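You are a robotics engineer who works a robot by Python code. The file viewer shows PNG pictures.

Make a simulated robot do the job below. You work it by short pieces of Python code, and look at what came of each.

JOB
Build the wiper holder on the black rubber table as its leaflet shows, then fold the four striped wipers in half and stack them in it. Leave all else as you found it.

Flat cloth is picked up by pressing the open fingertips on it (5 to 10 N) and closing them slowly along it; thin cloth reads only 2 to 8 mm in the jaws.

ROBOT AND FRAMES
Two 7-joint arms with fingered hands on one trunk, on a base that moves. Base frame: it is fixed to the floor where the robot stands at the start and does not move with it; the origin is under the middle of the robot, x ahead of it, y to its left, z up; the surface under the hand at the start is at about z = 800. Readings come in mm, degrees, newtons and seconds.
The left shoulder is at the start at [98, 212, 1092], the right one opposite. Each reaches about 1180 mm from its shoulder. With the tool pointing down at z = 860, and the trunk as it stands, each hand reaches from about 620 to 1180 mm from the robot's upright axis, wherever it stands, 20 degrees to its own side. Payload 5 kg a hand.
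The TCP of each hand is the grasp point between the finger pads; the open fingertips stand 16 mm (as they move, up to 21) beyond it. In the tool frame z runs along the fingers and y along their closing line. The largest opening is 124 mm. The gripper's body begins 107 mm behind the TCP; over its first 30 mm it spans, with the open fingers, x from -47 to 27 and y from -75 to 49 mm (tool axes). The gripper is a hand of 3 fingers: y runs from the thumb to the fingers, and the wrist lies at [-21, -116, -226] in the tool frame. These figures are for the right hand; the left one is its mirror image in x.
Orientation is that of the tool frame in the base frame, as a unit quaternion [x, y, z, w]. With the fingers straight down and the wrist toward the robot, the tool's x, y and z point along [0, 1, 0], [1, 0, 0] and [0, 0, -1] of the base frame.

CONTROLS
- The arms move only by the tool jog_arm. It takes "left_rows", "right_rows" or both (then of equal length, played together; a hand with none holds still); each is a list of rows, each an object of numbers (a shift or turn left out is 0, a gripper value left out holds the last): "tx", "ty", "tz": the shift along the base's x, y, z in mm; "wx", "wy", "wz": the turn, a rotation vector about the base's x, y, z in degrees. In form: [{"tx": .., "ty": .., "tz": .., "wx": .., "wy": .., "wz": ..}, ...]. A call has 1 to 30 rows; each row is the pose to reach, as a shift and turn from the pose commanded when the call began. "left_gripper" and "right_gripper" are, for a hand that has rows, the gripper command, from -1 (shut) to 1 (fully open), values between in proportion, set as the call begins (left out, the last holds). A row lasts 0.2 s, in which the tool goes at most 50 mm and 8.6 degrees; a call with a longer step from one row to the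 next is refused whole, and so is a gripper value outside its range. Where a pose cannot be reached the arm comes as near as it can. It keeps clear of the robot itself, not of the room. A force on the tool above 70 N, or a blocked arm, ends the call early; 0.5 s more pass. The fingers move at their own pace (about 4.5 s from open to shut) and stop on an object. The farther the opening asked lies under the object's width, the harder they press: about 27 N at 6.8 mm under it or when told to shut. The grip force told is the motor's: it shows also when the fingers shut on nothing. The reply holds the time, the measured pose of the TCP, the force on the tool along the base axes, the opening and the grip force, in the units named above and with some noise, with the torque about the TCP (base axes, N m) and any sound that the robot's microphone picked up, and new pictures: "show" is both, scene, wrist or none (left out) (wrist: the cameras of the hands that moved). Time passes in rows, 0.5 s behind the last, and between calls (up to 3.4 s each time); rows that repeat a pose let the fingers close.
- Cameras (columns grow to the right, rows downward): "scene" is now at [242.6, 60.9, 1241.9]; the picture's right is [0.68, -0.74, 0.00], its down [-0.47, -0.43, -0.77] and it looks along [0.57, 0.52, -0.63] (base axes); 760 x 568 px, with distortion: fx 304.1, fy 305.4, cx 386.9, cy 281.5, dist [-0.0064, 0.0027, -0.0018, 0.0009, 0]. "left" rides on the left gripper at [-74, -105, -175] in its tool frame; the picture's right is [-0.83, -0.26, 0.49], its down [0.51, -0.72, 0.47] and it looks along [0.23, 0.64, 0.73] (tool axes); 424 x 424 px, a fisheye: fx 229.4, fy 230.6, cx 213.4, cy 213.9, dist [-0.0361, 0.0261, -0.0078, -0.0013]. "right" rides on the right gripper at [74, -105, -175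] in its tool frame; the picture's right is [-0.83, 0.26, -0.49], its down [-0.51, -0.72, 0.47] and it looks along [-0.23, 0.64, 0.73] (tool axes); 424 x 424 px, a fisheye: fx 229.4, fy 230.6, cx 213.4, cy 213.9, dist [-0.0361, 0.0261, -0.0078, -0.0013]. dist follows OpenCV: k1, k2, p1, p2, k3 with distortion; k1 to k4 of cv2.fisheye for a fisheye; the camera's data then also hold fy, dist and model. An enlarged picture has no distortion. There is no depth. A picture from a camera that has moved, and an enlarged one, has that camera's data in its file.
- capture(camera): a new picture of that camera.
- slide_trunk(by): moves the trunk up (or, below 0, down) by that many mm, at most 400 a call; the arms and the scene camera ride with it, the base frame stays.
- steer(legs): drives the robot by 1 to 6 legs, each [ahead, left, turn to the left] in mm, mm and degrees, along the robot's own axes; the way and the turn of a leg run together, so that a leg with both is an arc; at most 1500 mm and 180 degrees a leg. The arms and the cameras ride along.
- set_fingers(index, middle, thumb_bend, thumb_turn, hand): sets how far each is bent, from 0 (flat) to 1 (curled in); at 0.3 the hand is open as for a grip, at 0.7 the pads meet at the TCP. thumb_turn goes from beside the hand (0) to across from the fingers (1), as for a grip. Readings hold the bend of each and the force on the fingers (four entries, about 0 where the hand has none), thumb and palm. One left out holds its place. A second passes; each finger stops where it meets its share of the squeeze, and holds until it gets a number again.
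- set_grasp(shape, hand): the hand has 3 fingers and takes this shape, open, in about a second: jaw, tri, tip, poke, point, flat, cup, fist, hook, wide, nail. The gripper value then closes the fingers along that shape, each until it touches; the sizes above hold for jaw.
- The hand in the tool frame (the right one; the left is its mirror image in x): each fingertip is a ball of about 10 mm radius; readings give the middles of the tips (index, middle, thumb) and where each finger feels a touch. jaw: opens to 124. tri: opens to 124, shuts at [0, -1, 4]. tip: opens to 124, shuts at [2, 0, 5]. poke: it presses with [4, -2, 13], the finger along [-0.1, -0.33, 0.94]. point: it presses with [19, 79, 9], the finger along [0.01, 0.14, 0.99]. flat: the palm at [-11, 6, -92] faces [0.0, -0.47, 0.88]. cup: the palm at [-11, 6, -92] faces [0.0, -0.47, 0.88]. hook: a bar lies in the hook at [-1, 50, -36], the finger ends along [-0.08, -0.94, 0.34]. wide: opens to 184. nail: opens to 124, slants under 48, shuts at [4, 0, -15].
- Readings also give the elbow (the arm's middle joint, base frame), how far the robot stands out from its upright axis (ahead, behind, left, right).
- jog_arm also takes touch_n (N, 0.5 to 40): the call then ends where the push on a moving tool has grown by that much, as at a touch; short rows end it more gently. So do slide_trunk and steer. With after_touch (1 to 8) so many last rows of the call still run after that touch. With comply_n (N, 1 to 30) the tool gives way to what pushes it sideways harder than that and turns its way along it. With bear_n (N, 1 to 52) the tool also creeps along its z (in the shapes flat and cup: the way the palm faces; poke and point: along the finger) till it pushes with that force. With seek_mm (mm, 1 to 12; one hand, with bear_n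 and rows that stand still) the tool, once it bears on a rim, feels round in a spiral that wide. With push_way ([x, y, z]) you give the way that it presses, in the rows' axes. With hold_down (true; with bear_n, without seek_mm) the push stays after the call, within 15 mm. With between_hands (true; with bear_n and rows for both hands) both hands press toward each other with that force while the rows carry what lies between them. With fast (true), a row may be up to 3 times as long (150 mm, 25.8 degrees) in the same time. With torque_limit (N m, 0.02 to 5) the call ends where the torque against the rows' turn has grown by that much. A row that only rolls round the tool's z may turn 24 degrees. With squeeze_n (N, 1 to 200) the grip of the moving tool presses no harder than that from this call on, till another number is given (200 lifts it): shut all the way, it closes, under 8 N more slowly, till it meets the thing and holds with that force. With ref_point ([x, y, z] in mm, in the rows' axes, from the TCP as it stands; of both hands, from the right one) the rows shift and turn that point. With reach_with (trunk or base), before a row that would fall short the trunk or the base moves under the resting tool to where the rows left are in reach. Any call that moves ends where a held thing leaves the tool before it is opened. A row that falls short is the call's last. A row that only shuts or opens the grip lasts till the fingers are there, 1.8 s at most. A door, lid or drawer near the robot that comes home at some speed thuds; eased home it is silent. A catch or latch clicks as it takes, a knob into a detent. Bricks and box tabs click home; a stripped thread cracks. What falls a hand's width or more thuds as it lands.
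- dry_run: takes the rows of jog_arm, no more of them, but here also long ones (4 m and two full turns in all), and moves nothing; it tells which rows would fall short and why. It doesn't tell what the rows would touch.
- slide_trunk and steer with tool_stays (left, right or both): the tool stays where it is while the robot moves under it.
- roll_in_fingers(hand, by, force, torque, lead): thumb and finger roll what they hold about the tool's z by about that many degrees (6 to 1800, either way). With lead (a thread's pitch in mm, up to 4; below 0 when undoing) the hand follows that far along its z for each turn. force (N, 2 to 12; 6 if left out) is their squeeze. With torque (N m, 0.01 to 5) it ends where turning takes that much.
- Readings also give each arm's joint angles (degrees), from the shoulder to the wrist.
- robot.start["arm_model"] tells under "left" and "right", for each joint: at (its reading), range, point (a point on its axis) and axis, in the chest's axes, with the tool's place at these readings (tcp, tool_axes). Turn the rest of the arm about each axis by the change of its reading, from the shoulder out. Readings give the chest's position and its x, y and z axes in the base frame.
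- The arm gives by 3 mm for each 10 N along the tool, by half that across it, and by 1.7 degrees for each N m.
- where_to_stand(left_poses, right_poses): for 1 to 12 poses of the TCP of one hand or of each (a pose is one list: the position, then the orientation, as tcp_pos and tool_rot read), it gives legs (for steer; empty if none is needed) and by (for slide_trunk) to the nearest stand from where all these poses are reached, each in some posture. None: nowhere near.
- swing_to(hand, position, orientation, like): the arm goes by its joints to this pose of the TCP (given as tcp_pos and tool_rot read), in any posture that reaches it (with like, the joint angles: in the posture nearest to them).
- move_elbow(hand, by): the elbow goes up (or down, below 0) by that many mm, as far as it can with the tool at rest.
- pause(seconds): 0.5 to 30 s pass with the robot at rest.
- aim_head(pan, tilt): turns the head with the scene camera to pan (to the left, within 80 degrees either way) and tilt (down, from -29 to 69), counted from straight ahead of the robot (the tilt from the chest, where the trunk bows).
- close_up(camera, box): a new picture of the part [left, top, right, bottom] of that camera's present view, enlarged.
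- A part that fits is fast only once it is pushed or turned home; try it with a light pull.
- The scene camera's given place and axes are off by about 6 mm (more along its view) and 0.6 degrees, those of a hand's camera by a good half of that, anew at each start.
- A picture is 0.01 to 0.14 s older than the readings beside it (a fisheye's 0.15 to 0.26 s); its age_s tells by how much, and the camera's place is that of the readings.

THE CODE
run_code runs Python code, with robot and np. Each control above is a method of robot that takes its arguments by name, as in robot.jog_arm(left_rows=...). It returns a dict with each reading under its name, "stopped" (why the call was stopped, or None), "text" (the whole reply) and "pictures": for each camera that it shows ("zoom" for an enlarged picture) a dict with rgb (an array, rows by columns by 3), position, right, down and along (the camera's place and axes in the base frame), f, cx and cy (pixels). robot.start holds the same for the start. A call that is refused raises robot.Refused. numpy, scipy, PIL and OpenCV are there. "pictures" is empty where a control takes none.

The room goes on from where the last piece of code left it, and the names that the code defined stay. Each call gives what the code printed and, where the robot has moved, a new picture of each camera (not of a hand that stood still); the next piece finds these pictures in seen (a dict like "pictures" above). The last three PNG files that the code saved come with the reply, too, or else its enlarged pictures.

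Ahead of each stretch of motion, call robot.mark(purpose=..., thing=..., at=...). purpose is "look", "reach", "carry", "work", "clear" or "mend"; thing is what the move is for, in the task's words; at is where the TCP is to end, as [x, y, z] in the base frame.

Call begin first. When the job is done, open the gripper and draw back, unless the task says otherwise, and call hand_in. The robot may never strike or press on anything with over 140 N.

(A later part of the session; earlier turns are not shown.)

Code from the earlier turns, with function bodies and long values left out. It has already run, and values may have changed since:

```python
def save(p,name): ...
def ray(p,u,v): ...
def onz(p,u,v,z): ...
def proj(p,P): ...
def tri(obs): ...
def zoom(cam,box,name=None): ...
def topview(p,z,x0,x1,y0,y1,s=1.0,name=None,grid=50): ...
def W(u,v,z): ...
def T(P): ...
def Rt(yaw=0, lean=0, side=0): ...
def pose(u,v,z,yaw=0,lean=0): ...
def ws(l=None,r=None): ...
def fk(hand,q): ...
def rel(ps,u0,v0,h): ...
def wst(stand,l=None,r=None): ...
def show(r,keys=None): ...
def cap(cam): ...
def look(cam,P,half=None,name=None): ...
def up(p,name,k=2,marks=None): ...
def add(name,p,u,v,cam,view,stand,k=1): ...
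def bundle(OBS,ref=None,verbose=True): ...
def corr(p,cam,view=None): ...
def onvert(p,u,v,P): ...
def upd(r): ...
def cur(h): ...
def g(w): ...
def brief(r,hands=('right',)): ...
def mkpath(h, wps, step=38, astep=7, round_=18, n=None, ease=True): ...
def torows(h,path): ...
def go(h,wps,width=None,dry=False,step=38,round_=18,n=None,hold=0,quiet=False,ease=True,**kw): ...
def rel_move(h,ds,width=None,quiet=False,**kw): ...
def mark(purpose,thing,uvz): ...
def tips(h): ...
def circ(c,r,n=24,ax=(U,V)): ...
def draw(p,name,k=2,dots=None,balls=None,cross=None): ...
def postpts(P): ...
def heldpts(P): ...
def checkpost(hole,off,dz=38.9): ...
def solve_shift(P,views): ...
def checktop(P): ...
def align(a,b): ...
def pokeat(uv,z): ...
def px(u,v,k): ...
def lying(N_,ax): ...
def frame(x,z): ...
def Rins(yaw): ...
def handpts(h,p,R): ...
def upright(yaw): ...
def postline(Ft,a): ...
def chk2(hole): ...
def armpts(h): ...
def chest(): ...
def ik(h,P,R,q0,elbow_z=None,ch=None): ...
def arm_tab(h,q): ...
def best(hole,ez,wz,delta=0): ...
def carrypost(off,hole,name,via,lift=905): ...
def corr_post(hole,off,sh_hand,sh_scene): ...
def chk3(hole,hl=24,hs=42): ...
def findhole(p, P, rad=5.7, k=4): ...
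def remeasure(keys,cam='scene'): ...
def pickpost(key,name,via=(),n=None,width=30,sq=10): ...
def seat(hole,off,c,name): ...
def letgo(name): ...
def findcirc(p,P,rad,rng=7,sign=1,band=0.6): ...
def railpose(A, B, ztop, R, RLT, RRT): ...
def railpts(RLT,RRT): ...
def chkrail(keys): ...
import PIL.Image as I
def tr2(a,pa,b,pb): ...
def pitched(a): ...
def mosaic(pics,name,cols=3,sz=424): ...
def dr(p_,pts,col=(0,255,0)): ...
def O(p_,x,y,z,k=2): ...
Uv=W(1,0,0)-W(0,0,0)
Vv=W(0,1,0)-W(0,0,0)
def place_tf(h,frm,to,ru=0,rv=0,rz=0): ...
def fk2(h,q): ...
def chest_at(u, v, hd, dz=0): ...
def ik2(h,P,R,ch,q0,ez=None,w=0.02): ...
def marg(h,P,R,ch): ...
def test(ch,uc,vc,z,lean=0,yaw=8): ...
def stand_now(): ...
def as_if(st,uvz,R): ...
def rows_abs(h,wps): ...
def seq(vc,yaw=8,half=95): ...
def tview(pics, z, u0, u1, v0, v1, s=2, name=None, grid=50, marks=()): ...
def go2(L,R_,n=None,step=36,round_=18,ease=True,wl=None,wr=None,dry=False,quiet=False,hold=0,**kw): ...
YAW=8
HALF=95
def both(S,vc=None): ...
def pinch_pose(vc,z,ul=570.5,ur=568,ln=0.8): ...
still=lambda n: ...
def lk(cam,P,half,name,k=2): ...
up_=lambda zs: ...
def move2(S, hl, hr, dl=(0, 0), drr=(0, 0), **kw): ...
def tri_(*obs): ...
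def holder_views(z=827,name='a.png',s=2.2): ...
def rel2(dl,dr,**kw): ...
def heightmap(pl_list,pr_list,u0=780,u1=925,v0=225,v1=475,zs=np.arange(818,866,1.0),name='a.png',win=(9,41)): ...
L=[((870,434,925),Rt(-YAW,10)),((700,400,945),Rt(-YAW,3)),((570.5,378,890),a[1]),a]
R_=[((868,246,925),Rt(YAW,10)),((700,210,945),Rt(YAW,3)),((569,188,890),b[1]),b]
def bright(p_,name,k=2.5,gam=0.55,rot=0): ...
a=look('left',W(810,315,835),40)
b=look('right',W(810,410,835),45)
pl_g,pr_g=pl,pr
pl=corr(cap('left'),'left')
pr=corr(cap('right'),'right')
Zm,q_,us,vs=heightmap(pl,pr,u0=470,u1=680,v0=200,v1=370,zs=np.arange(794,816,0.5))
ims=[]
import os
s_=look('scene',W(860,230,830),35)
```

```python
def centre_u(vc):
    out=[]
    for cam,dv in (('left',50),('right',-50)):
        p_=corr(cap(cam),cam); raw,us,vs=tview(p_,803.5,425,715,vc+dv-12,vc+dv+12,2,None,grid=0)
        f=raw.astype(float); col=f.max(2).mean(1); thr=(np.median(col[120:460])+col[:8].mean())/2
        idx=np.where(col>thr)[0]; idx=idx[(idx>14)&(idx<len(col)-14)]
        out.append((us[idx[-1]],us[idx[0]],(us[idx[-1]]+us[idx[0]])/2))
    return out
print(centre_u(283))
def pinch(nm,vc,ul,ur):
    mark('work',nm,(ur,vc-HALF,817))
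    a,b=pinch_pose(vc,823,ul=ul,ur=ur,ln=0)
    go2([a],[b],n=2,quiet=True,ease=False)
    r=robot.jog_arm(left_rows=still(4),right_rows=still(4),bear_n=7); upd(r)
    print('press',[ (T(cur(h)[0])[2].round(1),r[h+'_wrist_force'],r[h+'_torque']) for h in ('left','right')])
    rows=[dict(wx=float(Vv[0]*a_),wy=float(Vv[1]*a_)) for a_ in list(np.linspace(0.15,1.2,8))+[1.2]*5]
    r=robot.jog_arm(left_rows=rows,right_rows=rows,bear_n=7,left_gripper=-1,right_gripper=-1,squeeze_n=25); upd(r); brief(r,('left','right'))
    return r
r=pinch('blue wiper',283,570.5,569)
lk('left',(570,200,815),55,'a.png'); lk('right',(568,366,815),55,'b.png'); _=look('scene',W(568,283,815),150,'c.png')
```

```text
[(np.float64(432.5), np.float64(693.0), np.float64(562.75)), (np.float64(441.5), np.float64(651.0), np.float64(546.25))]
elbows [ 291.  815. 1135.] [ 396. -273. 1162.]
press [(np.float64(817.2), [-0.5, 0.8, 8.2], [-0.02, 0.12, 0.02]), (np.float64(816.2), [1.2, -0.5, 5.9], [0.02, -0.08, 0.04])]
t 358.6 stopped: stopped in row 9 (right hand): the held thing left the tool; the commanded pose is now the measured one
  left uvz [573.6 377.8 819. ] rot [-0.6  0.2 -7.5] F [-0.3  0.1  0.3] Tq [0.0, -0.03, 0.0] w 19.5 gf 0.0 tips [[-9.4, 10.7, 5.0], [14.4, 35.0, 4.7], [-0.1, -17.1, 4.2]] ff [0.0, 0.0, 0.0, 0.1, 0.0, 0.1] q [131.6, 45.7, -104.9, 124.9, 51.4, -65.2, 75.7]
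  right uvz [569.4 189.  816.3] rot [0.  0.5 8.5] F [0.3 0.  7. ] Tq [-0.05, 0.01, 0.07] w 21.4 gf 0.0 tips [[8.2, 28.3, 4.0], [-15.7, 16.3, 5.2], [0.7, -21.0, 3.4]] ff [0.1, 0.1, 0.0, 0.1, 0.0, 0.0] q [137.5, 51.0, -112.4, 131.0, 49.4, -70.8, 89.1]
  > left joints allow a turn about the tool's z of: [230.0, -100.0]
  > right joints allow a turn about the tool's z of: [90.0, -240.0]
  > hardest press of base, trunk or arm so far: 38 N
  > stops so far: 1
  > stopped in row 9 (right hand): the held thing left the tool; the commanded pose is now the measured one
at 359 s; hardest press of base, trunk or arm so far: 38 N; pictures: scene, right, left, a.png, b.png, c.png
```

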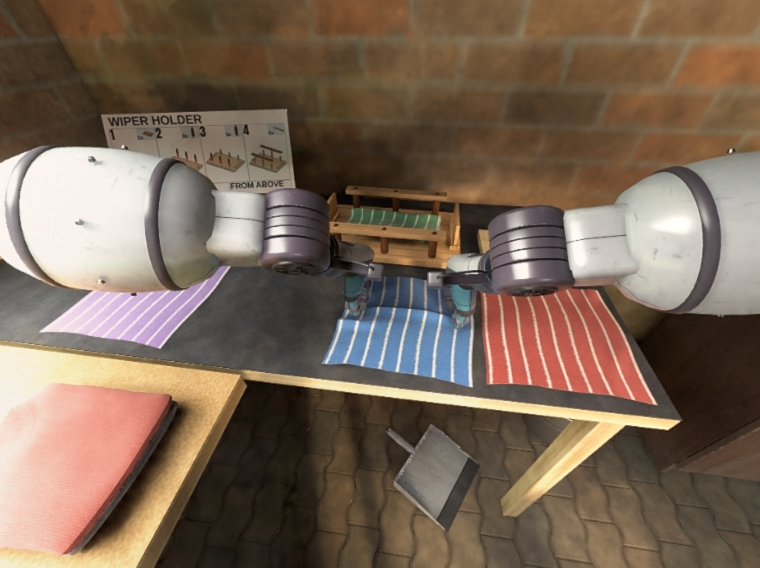

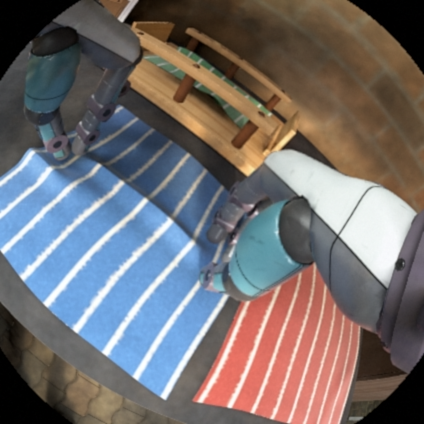

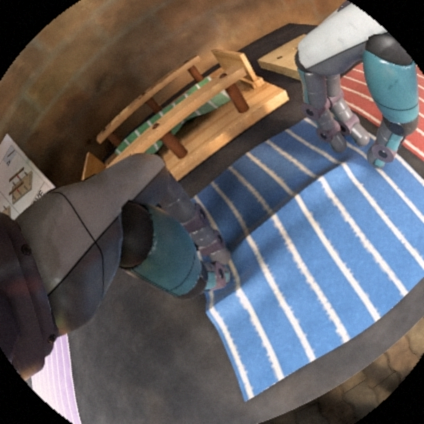

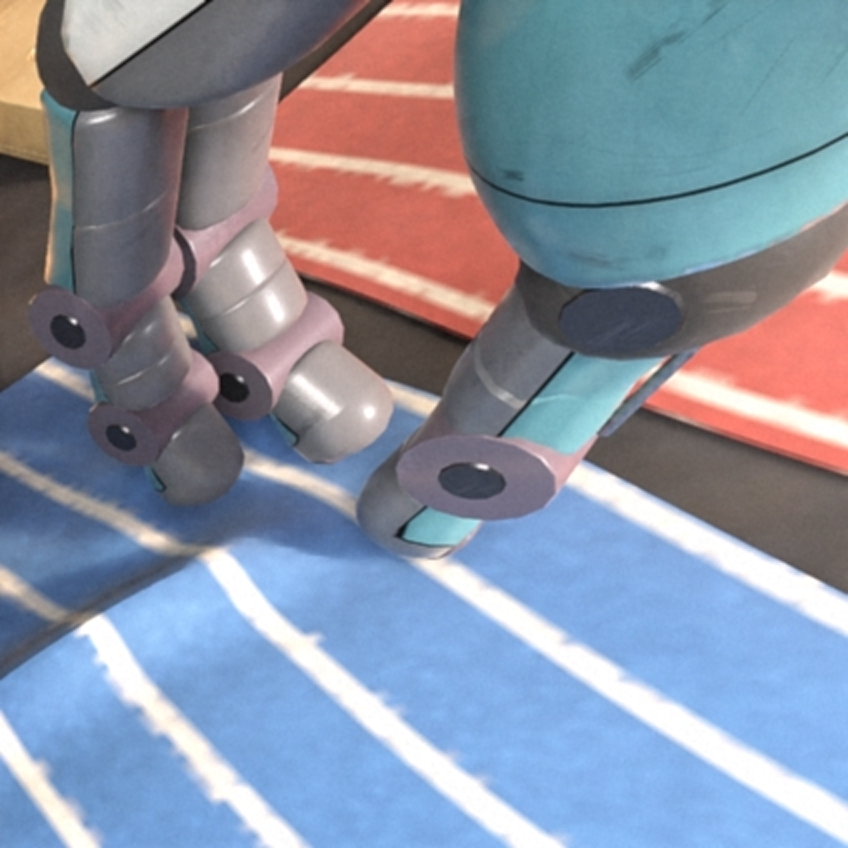

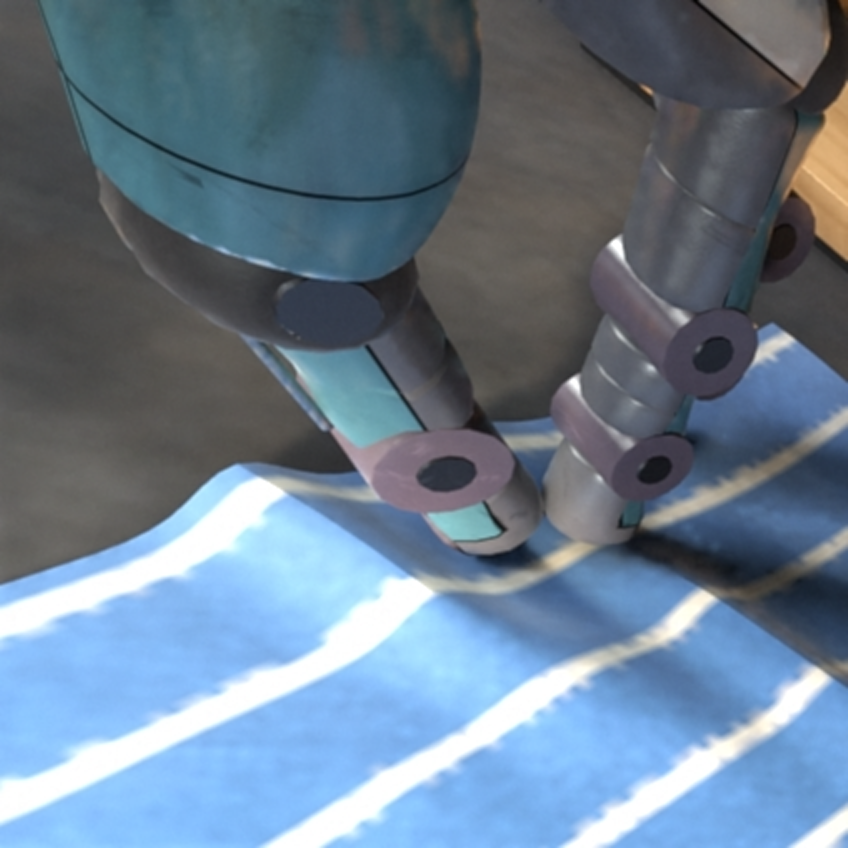

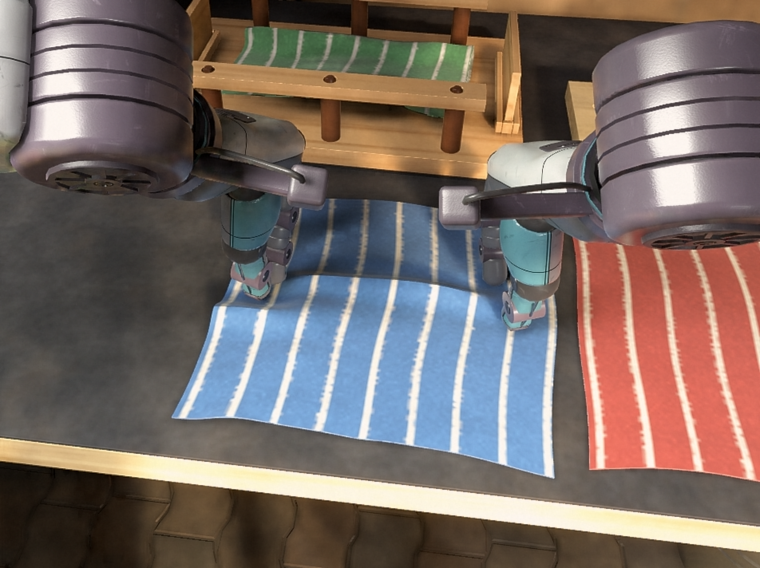

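```python
pl=corr(cap('left'),'left'); pr=corr(cap('right'),'right'); ps=corr(look('scene',W(568,283,804),170),'scene')
ims=[]
for p_ in (pl,pr,ps):
    tview(p_,803.5,415,725,130,440,1.6,'t.png'); ims.append(np.array(I.open('t.png')))
I.fromarray(np.hstack(ims)).save('a.png'); os.remove('t.png')
Zm,q_,us,vs=heightmap(pl,pr,u0=470,u1=670,v0=160,v1=410,zs=np.arange(796,840,1.0))
print('   ',' '.join('%4d'%v for v in vs[15::30]))
for i in range(4,len(us),15): print('%3d'%us[i],' '.join(('%4d'%Zm[i,j] if q_[i,j]>0.6 else '   .') for j in range(15,len(vs),30)))
print(r['text'][:2500])
```

```text
399  379  359  339  319  299  279  259  239  219  199  179
667  826  827  804  804  804  805  805  806  806  807    .    .
657    .    .  804  804  803  804  805  805  805  807    .    .
647    .    .  805  804  804  804  805  805  806  807    .    .
637    .    .  803  804  804  804  805  805  806  807  832  839
627    .    .  804  804  804  804  805  805  806  807  839    .
617    .    .  803  804  804  804  805  805  806  809  812    .
607    .    .  796  804  804  804  805  805  806  810  817    .
597    .    .  799  804  804  805  806  806  807  811  812    .
587    .    .  803  807  808  808  810  810  810  810  808  825
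577    .  836  809  813  814  814  814  815  815  814  810  809
567  811    .  805  808  807  808  808  808  809  812  810    .
557    .  802  804  808  807  807  805  806  806  808  816  817
547  808  807  807  810  807  807  805  806  806  807  807    .
537  815  813  813  810  806  806  805  806  806  807  809  809
527  809  807  807  807  805  805  805  806  807  807  809  809
517  805  804  804  805  805  805  805  806  807  807  809  810
507  805  804  804  806  805  805  805  806  807  807  809  809
497  803  805  805  805  805  805  805  807  807  808  809    .
487    .  804  805  804  805  805  805  807  807  808  810    .
477    .  806  805  804  805  805  806  807  807  807    .    .
clock: 358.6
left_tcp_pos: [495.1, 476.0, 819.0]
left_tool_rot: [0.688, 0.725, -0.005, 0.003]
left_wrist_force: [-0.3, 0.0, 0.3]
left_torque: [0.0, -0.03, 0.0]
left_gripper_width: 19.5
left_finger_force: 0.0
left_shape: jaw
left_bend: [0.69, 0.54, 0.66, 1.0]
left_finger forces: [0.0, 0.0, 0.0, 0.1, 0.0, 0.1]
left_fingertips: [[-9.4, 10.7, 5.0], [14.4, 35.0, 4.7], [-0.1, -17.1, 4.2]]
left_joint angles: [131.6, 45.7, -104.9, 124.9, 51.4, -65.2, 75.7]
left_elbow: [138.0, 854.9, 1130.1]
right_tcp_pos: [525.4, 289.6, 816.3]
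right_tool_rot: [0.581, 0.814, -0.003, -0.003]
right_wrist_force: [0.3, 0.1, 7.0]
right_torque: [-0.05, 0.01, 0.07]
right_gripper_width: 21.4
right_finger_force: 0.0
right_shape: jaw
right_bend: [0.58, 0.66, 0.64, 1.0]
right_finger forces: [0.1, 0.1, 0.0, 0.1, 0.0, 0.0]
right_fingertips: [[8.2, 28.3, 4.0], [-15.7, 16.3, 5.2], [0.7, -21.0, 3.4]]
right_joint angles: [137.5, 51.0, -112.4, 131.0, 49.4, -70.8, 89.1]
right_elbow: [440.1, -196.1, 1157.1]
left joints allow a turn about the tool's z of: [230.0, -100.0]
right joints allow a turn about the tool's z of: [90.0, -240.0]
trunk travel left (down, up): [-291.0, 273.0]
robot x, y, heading: [-132.3, 209.2, 18.1]
stands out: [760.0, 300.0, 610.0, 650.0]
chest position: [-55.8, 235.8, 1112.9]
chest axes: [[0.776, 0.25, -0.5791], [-0.3067, 0.9518, -0.0001], [0.5511, 0.1777, 0.8153]]
head pan, tilt: [0.1, 41.9]
hardest press of base, trunk or arm so far: 38 N
stops so far: 1
stopped in row 9 (right hand): the held thing left the tool; the commanded pose is now the measured one
at 359 s; hardest press of base, trunk or arm so far: 38 N; pictures: a.png
```

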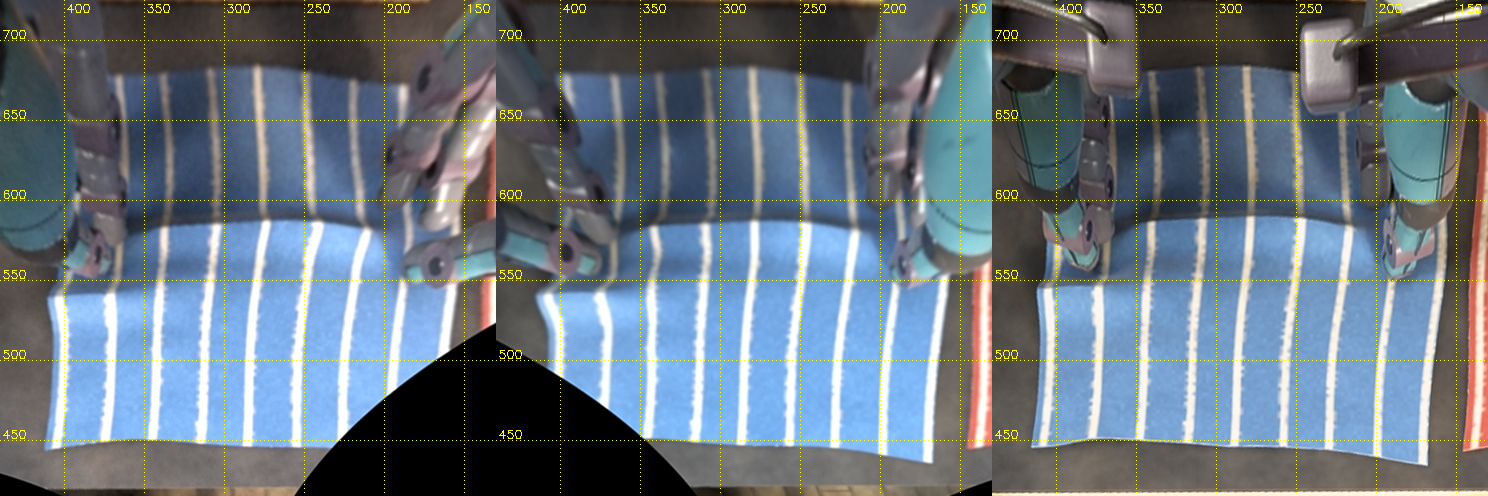

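```python
mark('mend','blue wiper',(581,189,817))
def rowsuv(ds):
    out=[]
    for du,dv,dz,rv in ds:
        t_=Uv*du+Vv*dv+np.array([0,0,dz]); w_=Vv*rv
        out.append(dict(tx=float(t_[0]),ty=float(t_[1]),tz=float(t_[2]),wx=float(w_[0]),wy=float(w_[1])))
    return out
dl=[(0,0,-1,0.8),(0,0,-1,1.2),(2,0,-1,1.2),(5,0,-1,1.2),(8,0,-1,1.2),(11,0,-1,1.2),(13,0,-1,1.2),(14,0,-1,1.2)]
dr_=[(0,0,0,0.6),(0,0,0,0.8),(1,0,0,0.8),(3,0,0,0.8),(5,0,0,0.8),(7,0,0,0.8),(8,0,0,0.8),(9,0,0,0.8)]
r=robot.jog_arm(left_rows=rowsuv(dl),right_rows=rowsuv(dr_),bear_n=4,left_gripper=g(52),right_gripper=g(52)); upd(r); brief(r,('left','right'))
def cloth_views(vc,name='a.png'):
    pl=corr(cap('left'),'left'); pr=corr(cap('right'),'right'); ps=corr(look('scene',W(568,vc,804),170),'scene')
    ims=[]
    for p_ in (pl,pr,ps):
        tview(p_,803.5,415,725,vc-155,vc+155,1.6,'t.png'); ims.append(np.array(I.open('t.png')))
    I.fromarray(np.hstack(ims)).save(name); os.remove('t.png')
cloth_views(283)
```

```text
t 361.4 stopped: None
  left uvz [587.9 377.4 818.3] rot [-0.8  1.  -7.6] F [-0.1  0.5  3.8] Tq [0.0, -0.19, -0.02] w 49.5 gf 0.1 tips [[-8.1, 35.5, 4.4], [14.4, 35.0, 4.7], [-0.8, -36.6, 4.0]] ff [0.0, 0.0, 0.1, 0.1, 0.0, 0.0] q [131.3, 44.8, -104.4, 122.3, 53.2, -64.4, 73.8]
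  right uvz [577.7 189.7 817.2] rot [0.2 1.  8.6] F [-2.1  0.6  6.7] Tq [0.03, -0.14, 0.08] w 52.5 gf 0.0 tips [[9.5, 36.3, 5.1], [-16.1, 36.5, 5.2], [-0.5, -36.5, 4.2]] ff [0.0, 0.0, 0.0, 0.0, 0.0, 0.0] q [137.4, 50.8, -112.0, 129.5, 50.6, -70.1, 87.8]
  > left joints allow a turn about the tool's z of: [220.0, -110.0]
  > right joints allow a turn about the tool's z of: [90.0, -240.0]
  > hardest press of base, trunk or arm so far: 38 N
  > stops so far: 1
at 361 s; hardest press of base, trunk or arm so far: 38 N; pictures: scene, right, left, a.png
```

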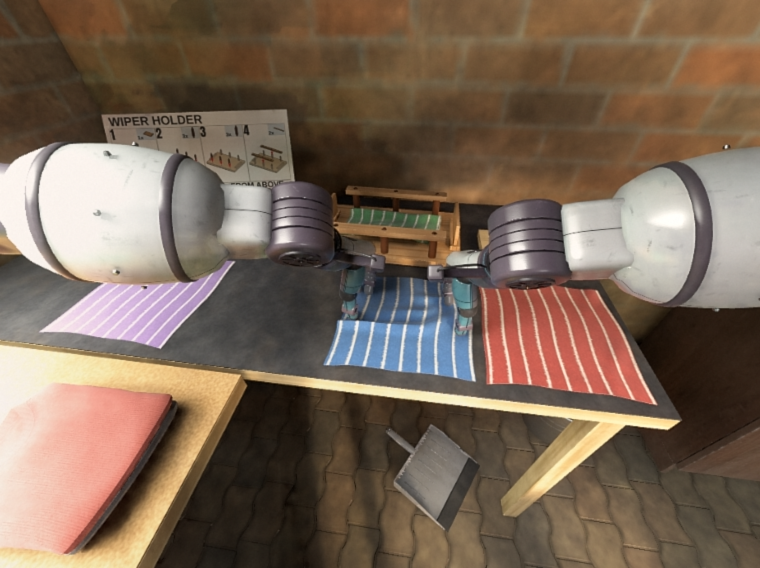

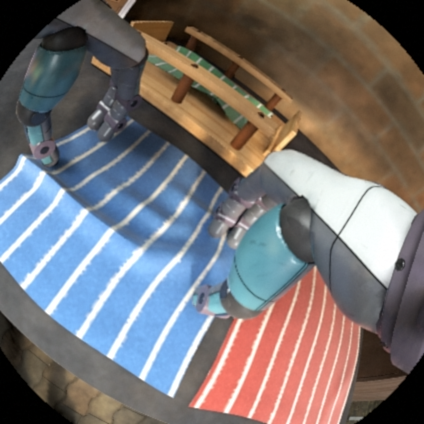

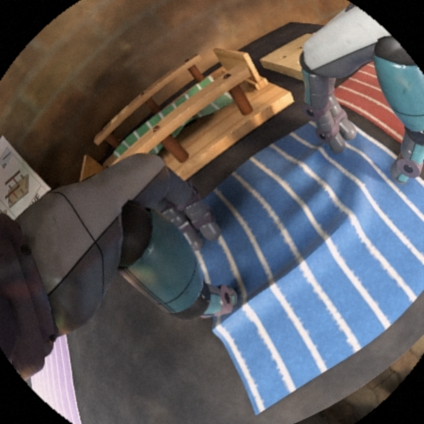

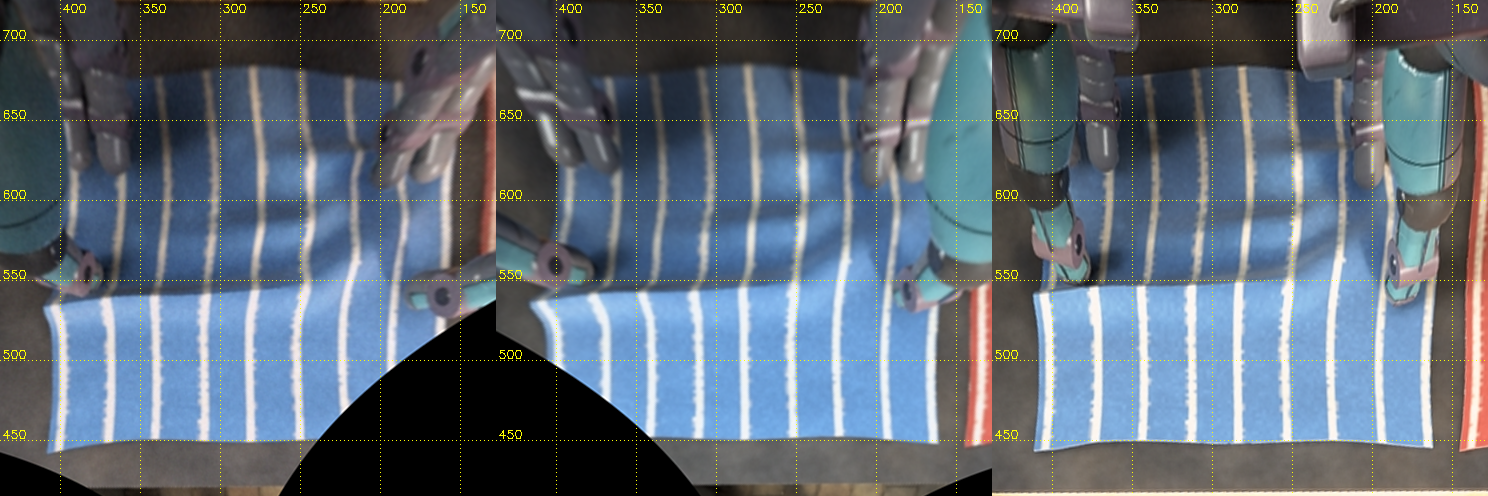

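```python
mark('mend','blue wiper',(572,188,817))
L=[((586,378,838),Rt(-YAW,0)),((561,378,840),Rt(-YAW,0.6)),((561,378,823),Rt(-YAW,0.6))]
R_=[((576,188,828),Rt(YAW,0)),((572,188,828),Rt(YAW,0.7)),((572,188,822),Rt(YAW,0.7))]
r=go2(L,R_,n=7,round_=6,wl=72,wr=52,quiet=True)
print('free',r['left_torque'],r['right_torque'])
r=robot.jog_arm(left_rows=still(4),right_rows=still(4),bear_n=8); upd(r); brief(r,('left','right'))
cloth_views(283)
```

```text
elbows [ 288.  819. 1130.] [ 396. -275. 1156.]
free [-0.06, -0.04, -0.02] [0.02, 0.08, 0.06]
t 364.4 stopped: None
  left uvz [562.  378.4 817.1] rot [ 0.2 -0.1 -7.9] F [1.3 0.8 8. ] Tq [0.0, -0.01, -0.05] w 71.9 gf 0.1 tips [[-9.5, 46.4, 4.7], [16.2, 45.8, 5.6], [0.8, -46.8, 2.7]] ff [0.1, 0.0, 0.1, 0.1, 0.1, 0.0] q [130.9, 46.2, -104.8, 126.7, 49.9, -66.6, 76.2]
  right uvz [572.8 187.2 816.5] rot [ 0.1 -0.5  7.9] F [ 1.1 -0.8  8.7] Tq [-0.11, 0.07, 0.04] w 52.5 gf 0.0 tips [[9.4, 35.6, 4.7], [-15.3, 35.8, 5.6], [-0.5, -36.5, 4.2]] ff [0.0, 0.0, 0.0, 0.0, 0.1, 0.0] q [136.6, 51.2, -111.9, 131.0, 47.8, -71.4, 89.8]
  > left joints allow a turn about the tool's z of: [230.0, -100.0]
  > right joints allow a turn about the tool's z of: [90.0, -240.0]
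  > hardest press of base, trunk or arm so far: 38 N
  > stops so far: 1
at 364 s; hardest press of base, trunk or arm so far: 38 N; pictures: scene, right, left, a.png
```

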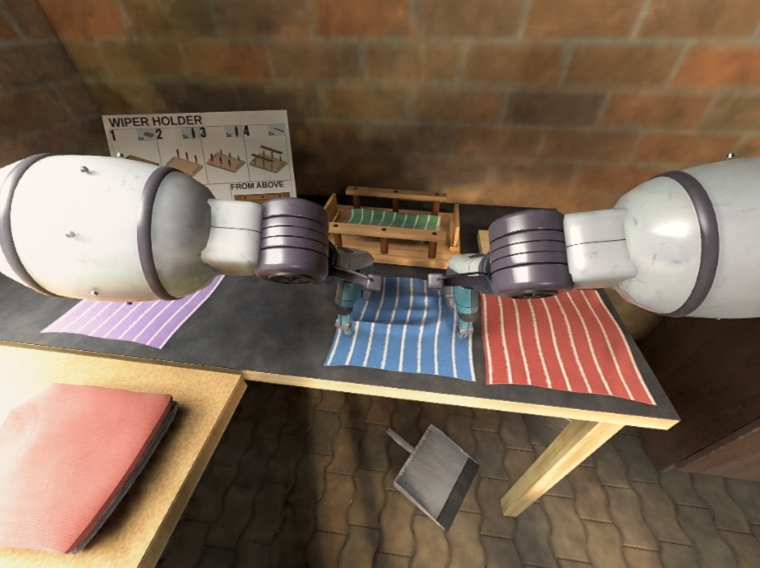

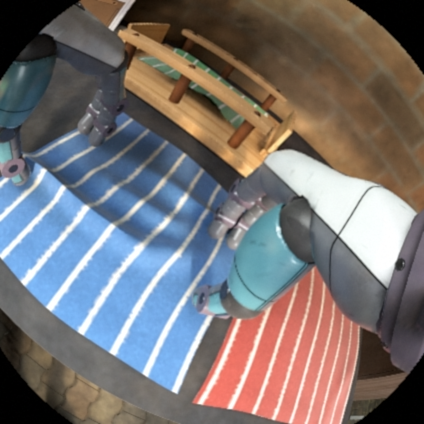

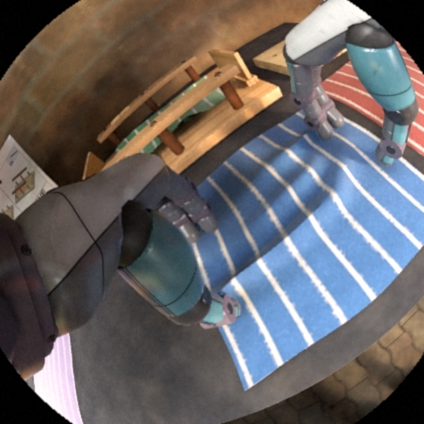

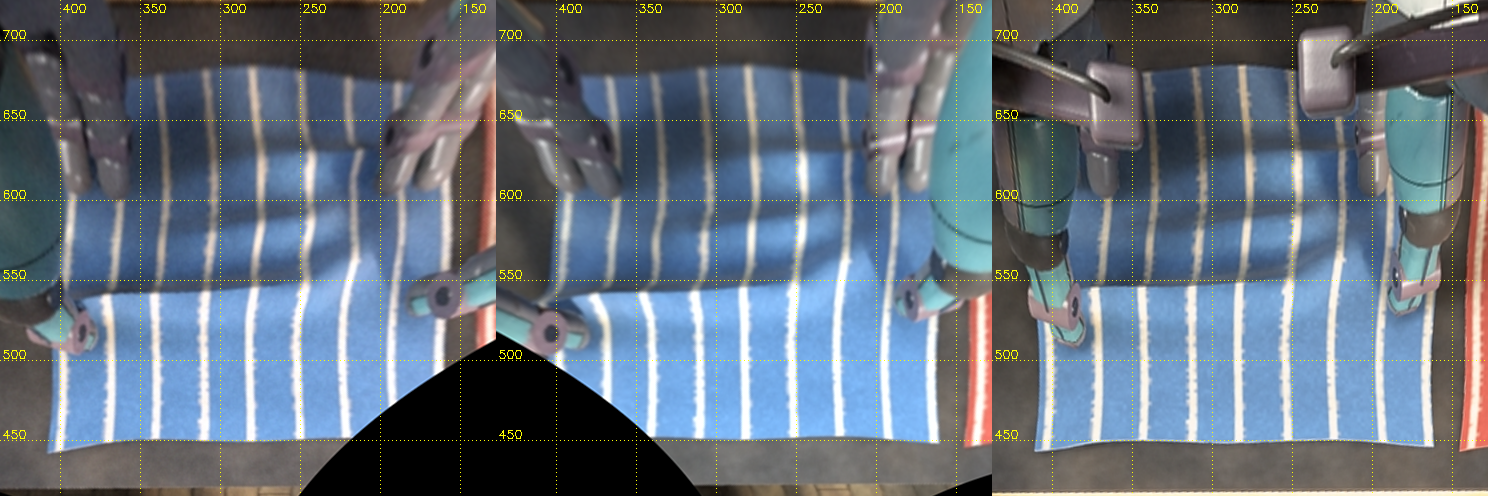

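```python
mark('work','blue wiper',(572,188,817))
rows=rowsuv([(0,0,0,-0.25)]*15)
r=robot.jog_arm(left_rows=rows,right_rows=rows,bear_n=8,left_gripper=-1,right_gripper=-1,squeeze_n=20); upd(r); brief(r,('left','right'))
cloth_views(283)
lk('left',(570,200,815),55,'b.png'); _=lk('right',(560,366,815),55,'c.png')
```

```text
t 368.0 stopped: None
  left uvz [563.4 378.5 818.3] rot [-0.  -0.9 -7.7] F [ 4.1 -0.7  7.5] Tq [-0.11, -0.2, 0.05] w 12.2 gf 10.4 tips [[-9.0, 11.5, 6.3], [15.8, 2.0, 4.2], [1.0, -36.9, 4.7]] ff [3.7, 0.0, 0.0, 0.0, 0.0, 0.1] q [130.7, 46.4, -104.6, 127.0, 49.1, -66.5, 76.7]
  right uvz [573.  187.7 814.1] rot [ 0.  -0.6  8.1] F [0.3 0.3 4. ] Tq [0.06, -0.03, 0.04] w 22.4 gf 20.5 tips [[7.8, 14.5, 3.7], [-15.4, 23.6, 1.4], [2.0, -4.5, -0.3]] ff [0.0, 0.0, 0.0, 0.1, 0.1, 0.0] q [136.3, 51.2, -111.9, 131.1, 47.3, -71.5, 90.0]
  > left joints allow a turn about the tool's z of: [230.0, -100.0]
  > right joints allow a turn about the tool's z of: [90.0, -240.0]
  > hardest press of base, trunk or arm so far: 38 N
  > stops so far: 1
at 369 s; hardest press of base, trunk or arm so far: 38 N; pictures: scene, right, left, a.png, b.png, c.png
```

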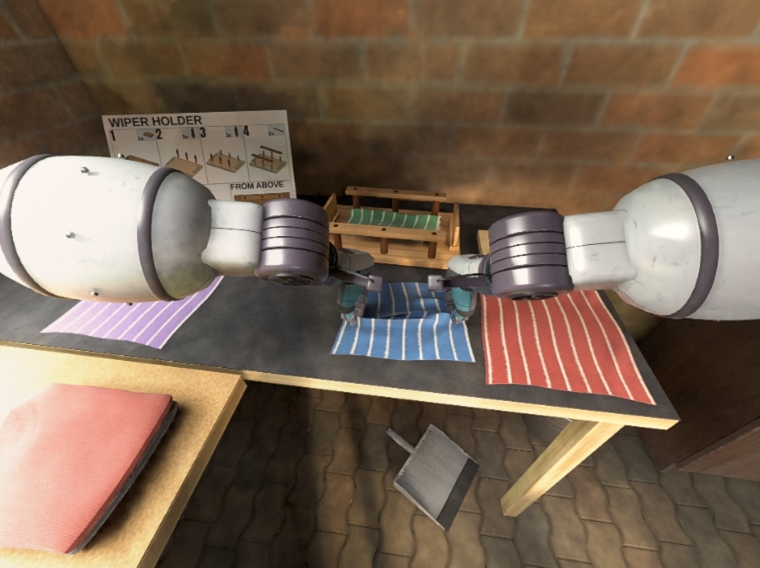

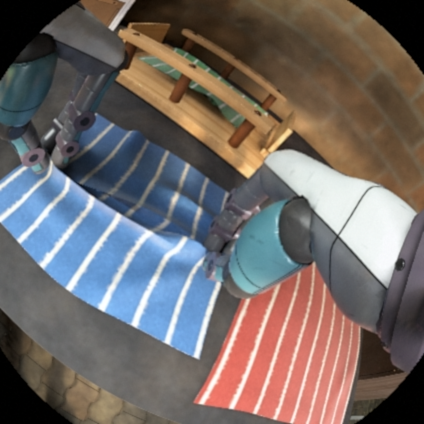

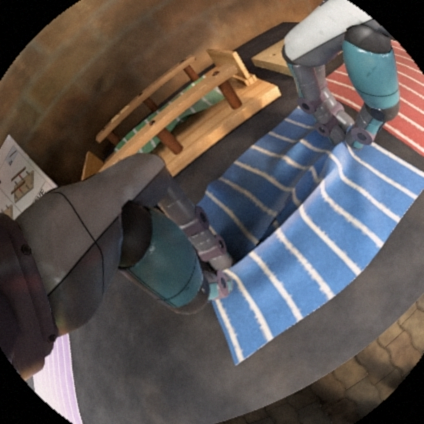

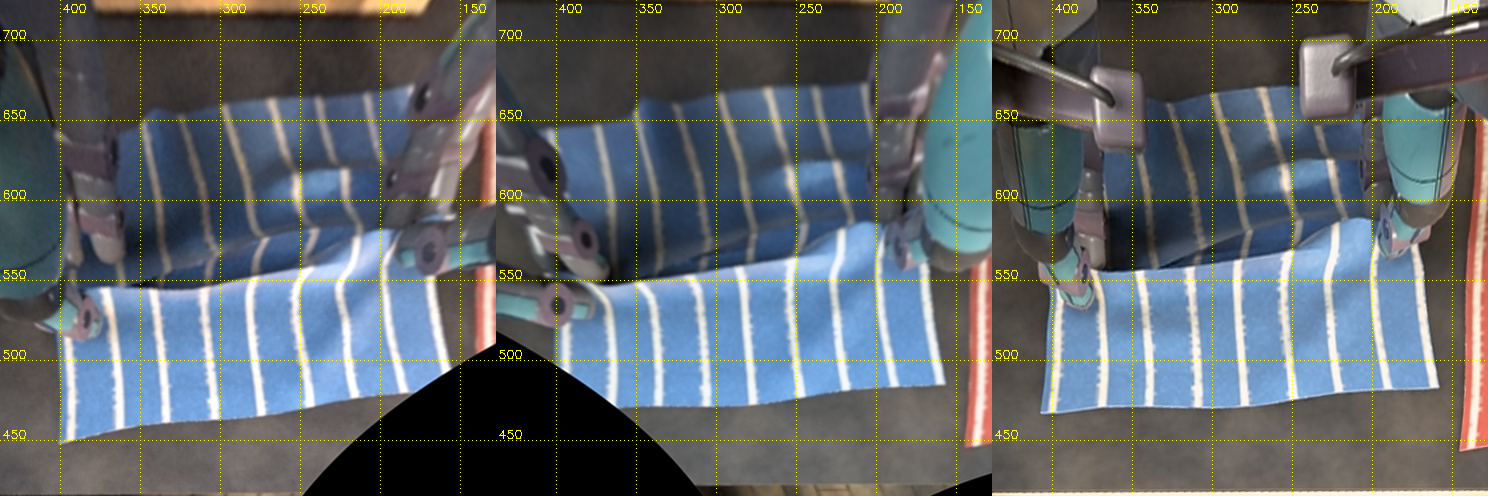

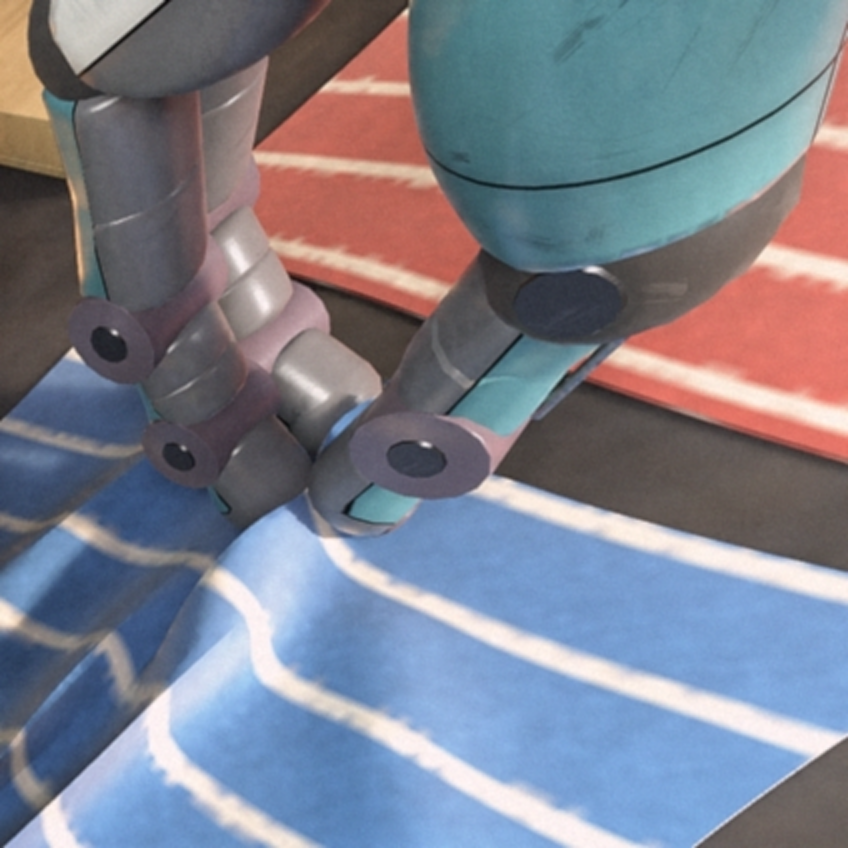

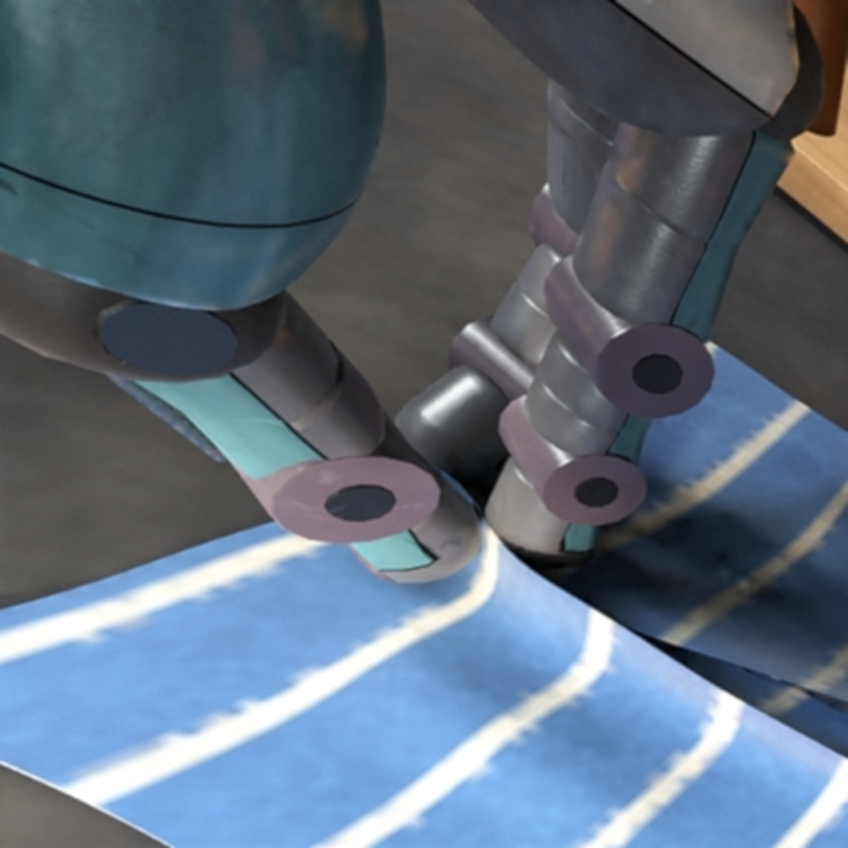

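```python
r=rel2([(0,0,0),(0,0,0),(0,0,2),(0,0,6),(0,0,12),(2,0,22),(5,-1,34)],[(0,0,0),(0,0,0),(0,0,2),(0,0,7),(0,0,14),(-2,0,25),(-5,1,38)]); brief(r,('left','right'))
cloth_views(283)
lk('left',(570,200,835),65,'b.png'); _=lk('right',(560,366,835),65,'c.png')
```

```text
t 371.0 stopped: None
  left uvz [566.6 377.4 848.1] rot [ 0.2 -0.1 -7.9] F [-0.2  0.2  0.2] Tq [-0.04, -0.01, -0.01] w 0.0 gf 19.3 tips [[-4.4, -1.4, 3.1], [14.5, -2.7, 2.3], [1.4, -20.8, 3.2]] ff [0.1, 0.1, 0.1, 0.1, 0.0, 0.1] q [132.8, 46.3, -102.5, 126.6, 53.8, -68.0, 74.4]
  right uvz [568.5 188.6 850.4] rot [ 0.  -0.4  7.9] F [ 0.4 -0.4  0.3] Tq [0.02, 0.11, 0.06] w 7.3 gf 19.9 tips [[8.9, 15.0, 4.6], [-14.9, 14.9, 2.4], [0.9, -1.9, 1.3]] ff [0.0, 0.1, 0.2, 0.1, 0.0, 0.1] q [138.7, 51.9, -109.1, 132.2, 52.0, -73.5, 88.1]
  > left joints allow a turn about the tool's z of: [230.0, -100.0]
  > right joints allow a turn about the tool's z of: [90.0, -240.0]
  > hardest press of base, trunk or arm so far: 38 N
  > stops so far: 1
at 371 s; hardest press of base, trunk or arm so far: 38 N; pictures: scene, right, left, a.png, b.png, c.png
```

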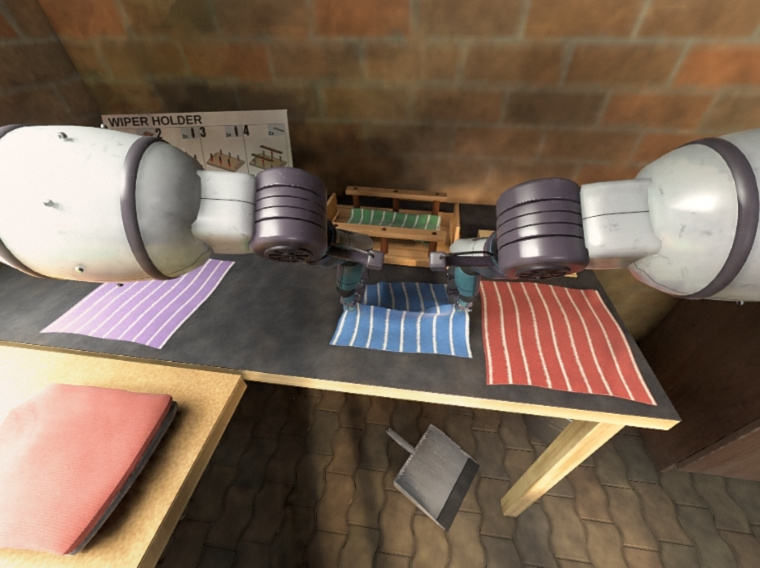

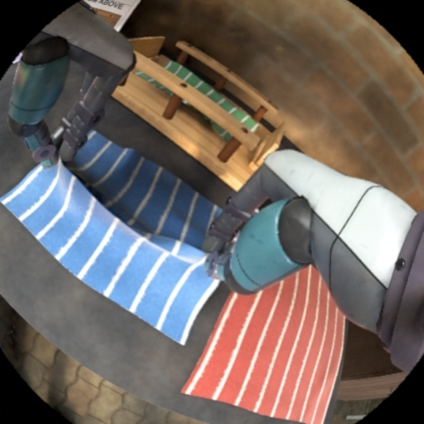

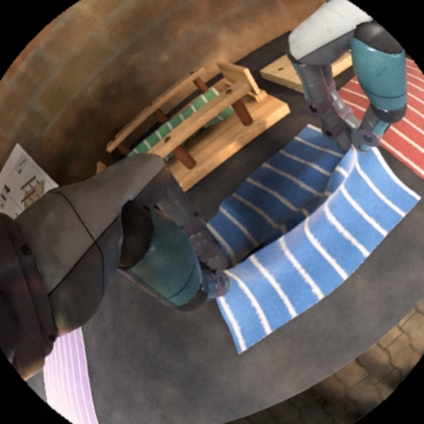

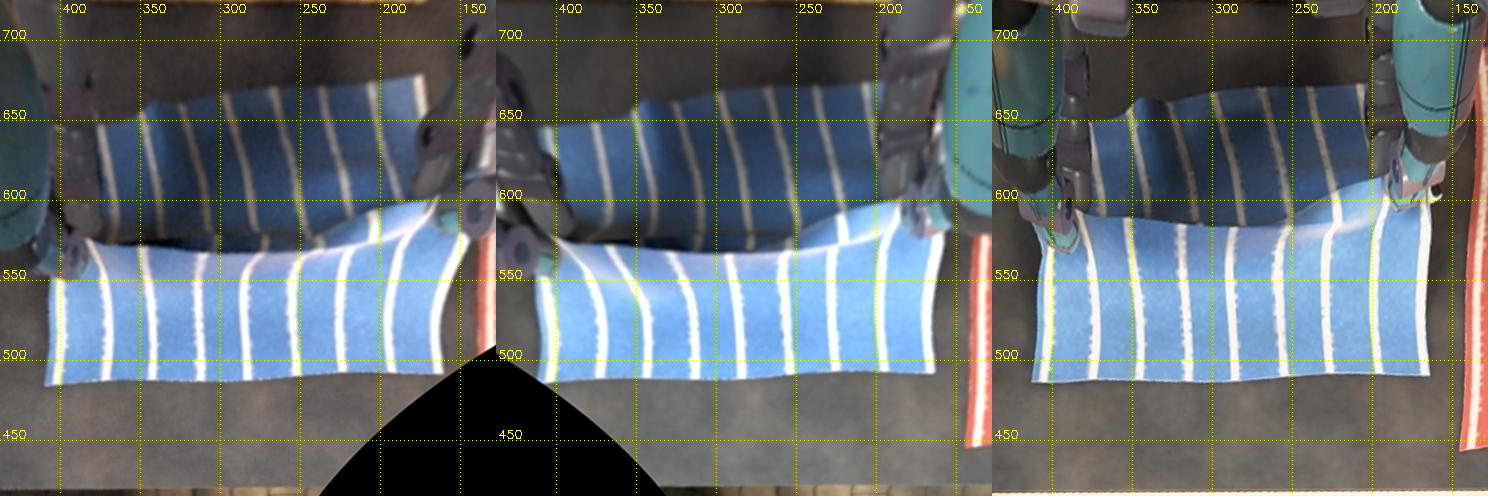

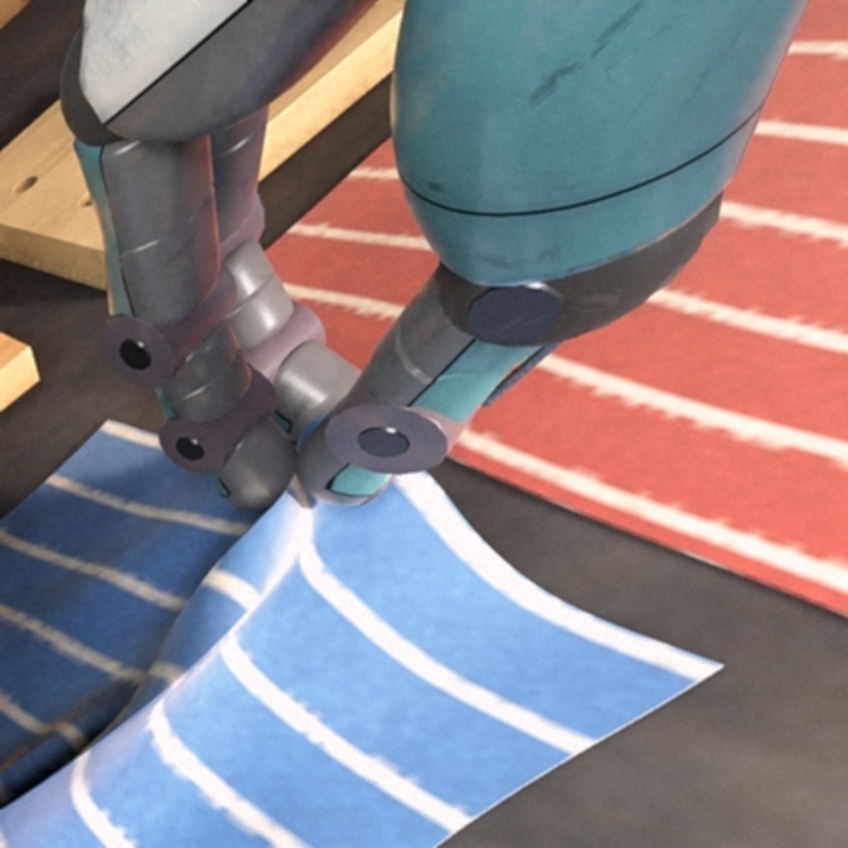

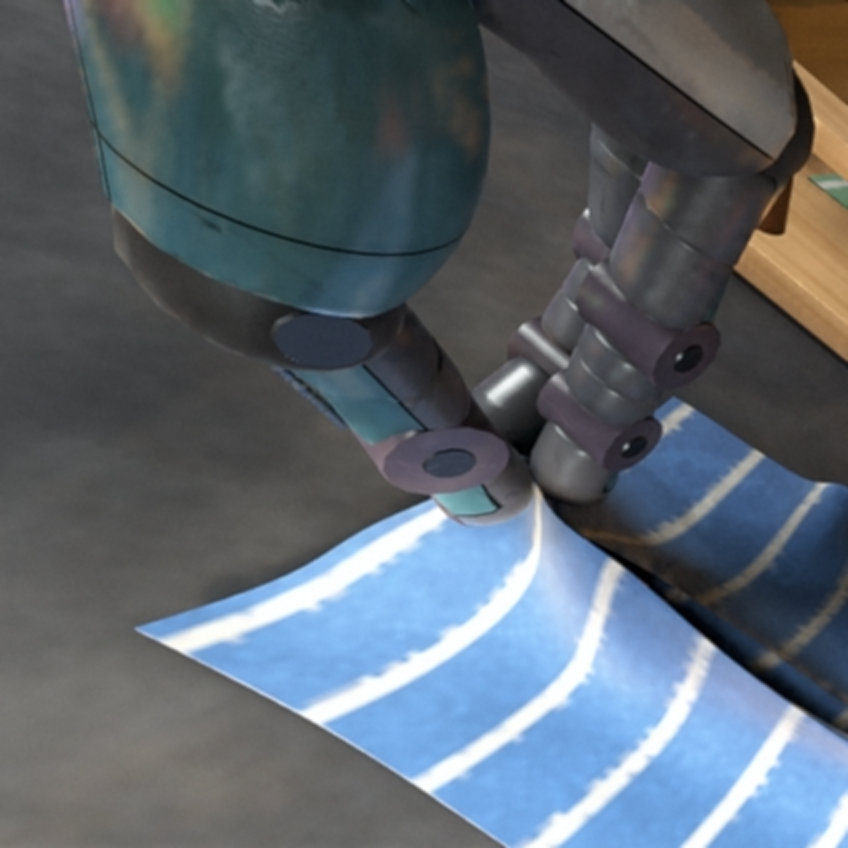

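```python
a=look('right',W(585,350,820),65); bright(a,'a.png',k=2.6,gam=0.5)
b=look('left',W(585,290,820),65); bright(b,'b.png',k=2.6,gam=0.5)
c=look('scene',W(570,330,830),75); bright(c,'c.png',k=1.6,gam=0.6)
pl=corr(cap('left'),'left'); pr=corr(cap('right'),'right')
Zm,q_,us,vs=heightmap(pl,pr,u0=480,u1=670,v0=160,v1=410,zs=np.arange(796,860,1.0),win=(7,41))
print('   ',' '.join('%4d'%v for v in vs[15::30]))
for i in range(4,len(us),9): print('%3d'%us[i],' '.join(('%4d'%Zm[i,j] if q_[i,j]>0.6 else '   .') for j in range(15,len(vs),30)))
```

```text
399  379  359  339  319  299  279  259  239  219  199  179
667    .    .    .    .  798  802  803  804  806  806  806  826
661  823    .    .  802  803  805  805  806  807  806  853    .
655  823    .    .  806  806  805  805  805  807  806  857    .
649  827  801  808  807  805  805  805  804  806  805  804  837
643  816  806  806  808  805  805  806  805  807  806  805  841
637  820  803  805  808  805  805  805  805  806  806  805    .
631  824  803  805  807  805  804  805  805  807  807  803    .
625    .  804  805  807  804  804  805  806  807  807  800    .
619    .  806  804  806  805  804  805  806  808  809  803    .
613    .  806  805  806  805  805  805  807  809  810  805  847
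607    .  805  805  805  805  805  805  807  809  810  805  854
601    .  806  806  806  805  805  806  807  808  809  800  801
595  829    .  807  805  806  806  806  806  807  808  806    .
589    .    .  808  807  807  807  806  806  807  811    .    .
583    .    .  811  810  809  809  807  807  808    .    .    .
577    .    .    .  814  812  812  811  810    .    .  853    .
571    .  847    .    .    .  818  817    .    .    .  851    .
565    .  853    .    .  825  825  822    .    .  845  836  830
559    .  854    .    .  828  829  825    .  834  846  828  830
553  843  839    .    .    .    .    .  821  820  820  823  831
547    .  823  828  843    .  817  822  816  816  816  821  826
541  823  821  819  831  821  814  813  811  813  813  818  821
535  821  815  813  811  810  809  809  809  811  812  815  817
529  819  810  810  807  807  807  807  808  810  811  813  814
523  816  810  809  806  806  806  806  807  809  810  811  811
517  813  808  808  806  806  806  806  808  808  809  810  810
511  812  808  807  806  806  806  806  809  809  809  810  810
505  811  807  807  806  806  807  807  808  808  809  809  810
499  810  807  807  806  807  807  807  809  808  808  809  809
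493  810  807  807  807  807  807  807  808  808  809  810  810
487  806  807  807  806  807  807  808  810  811  817    .    .
481  852    .    .    .    .    .  808  808    .  806  806    .
at 371 s; hardest press of base, trunk or arm so far: 38 N; pictures: a.png, b.png, c.png
```

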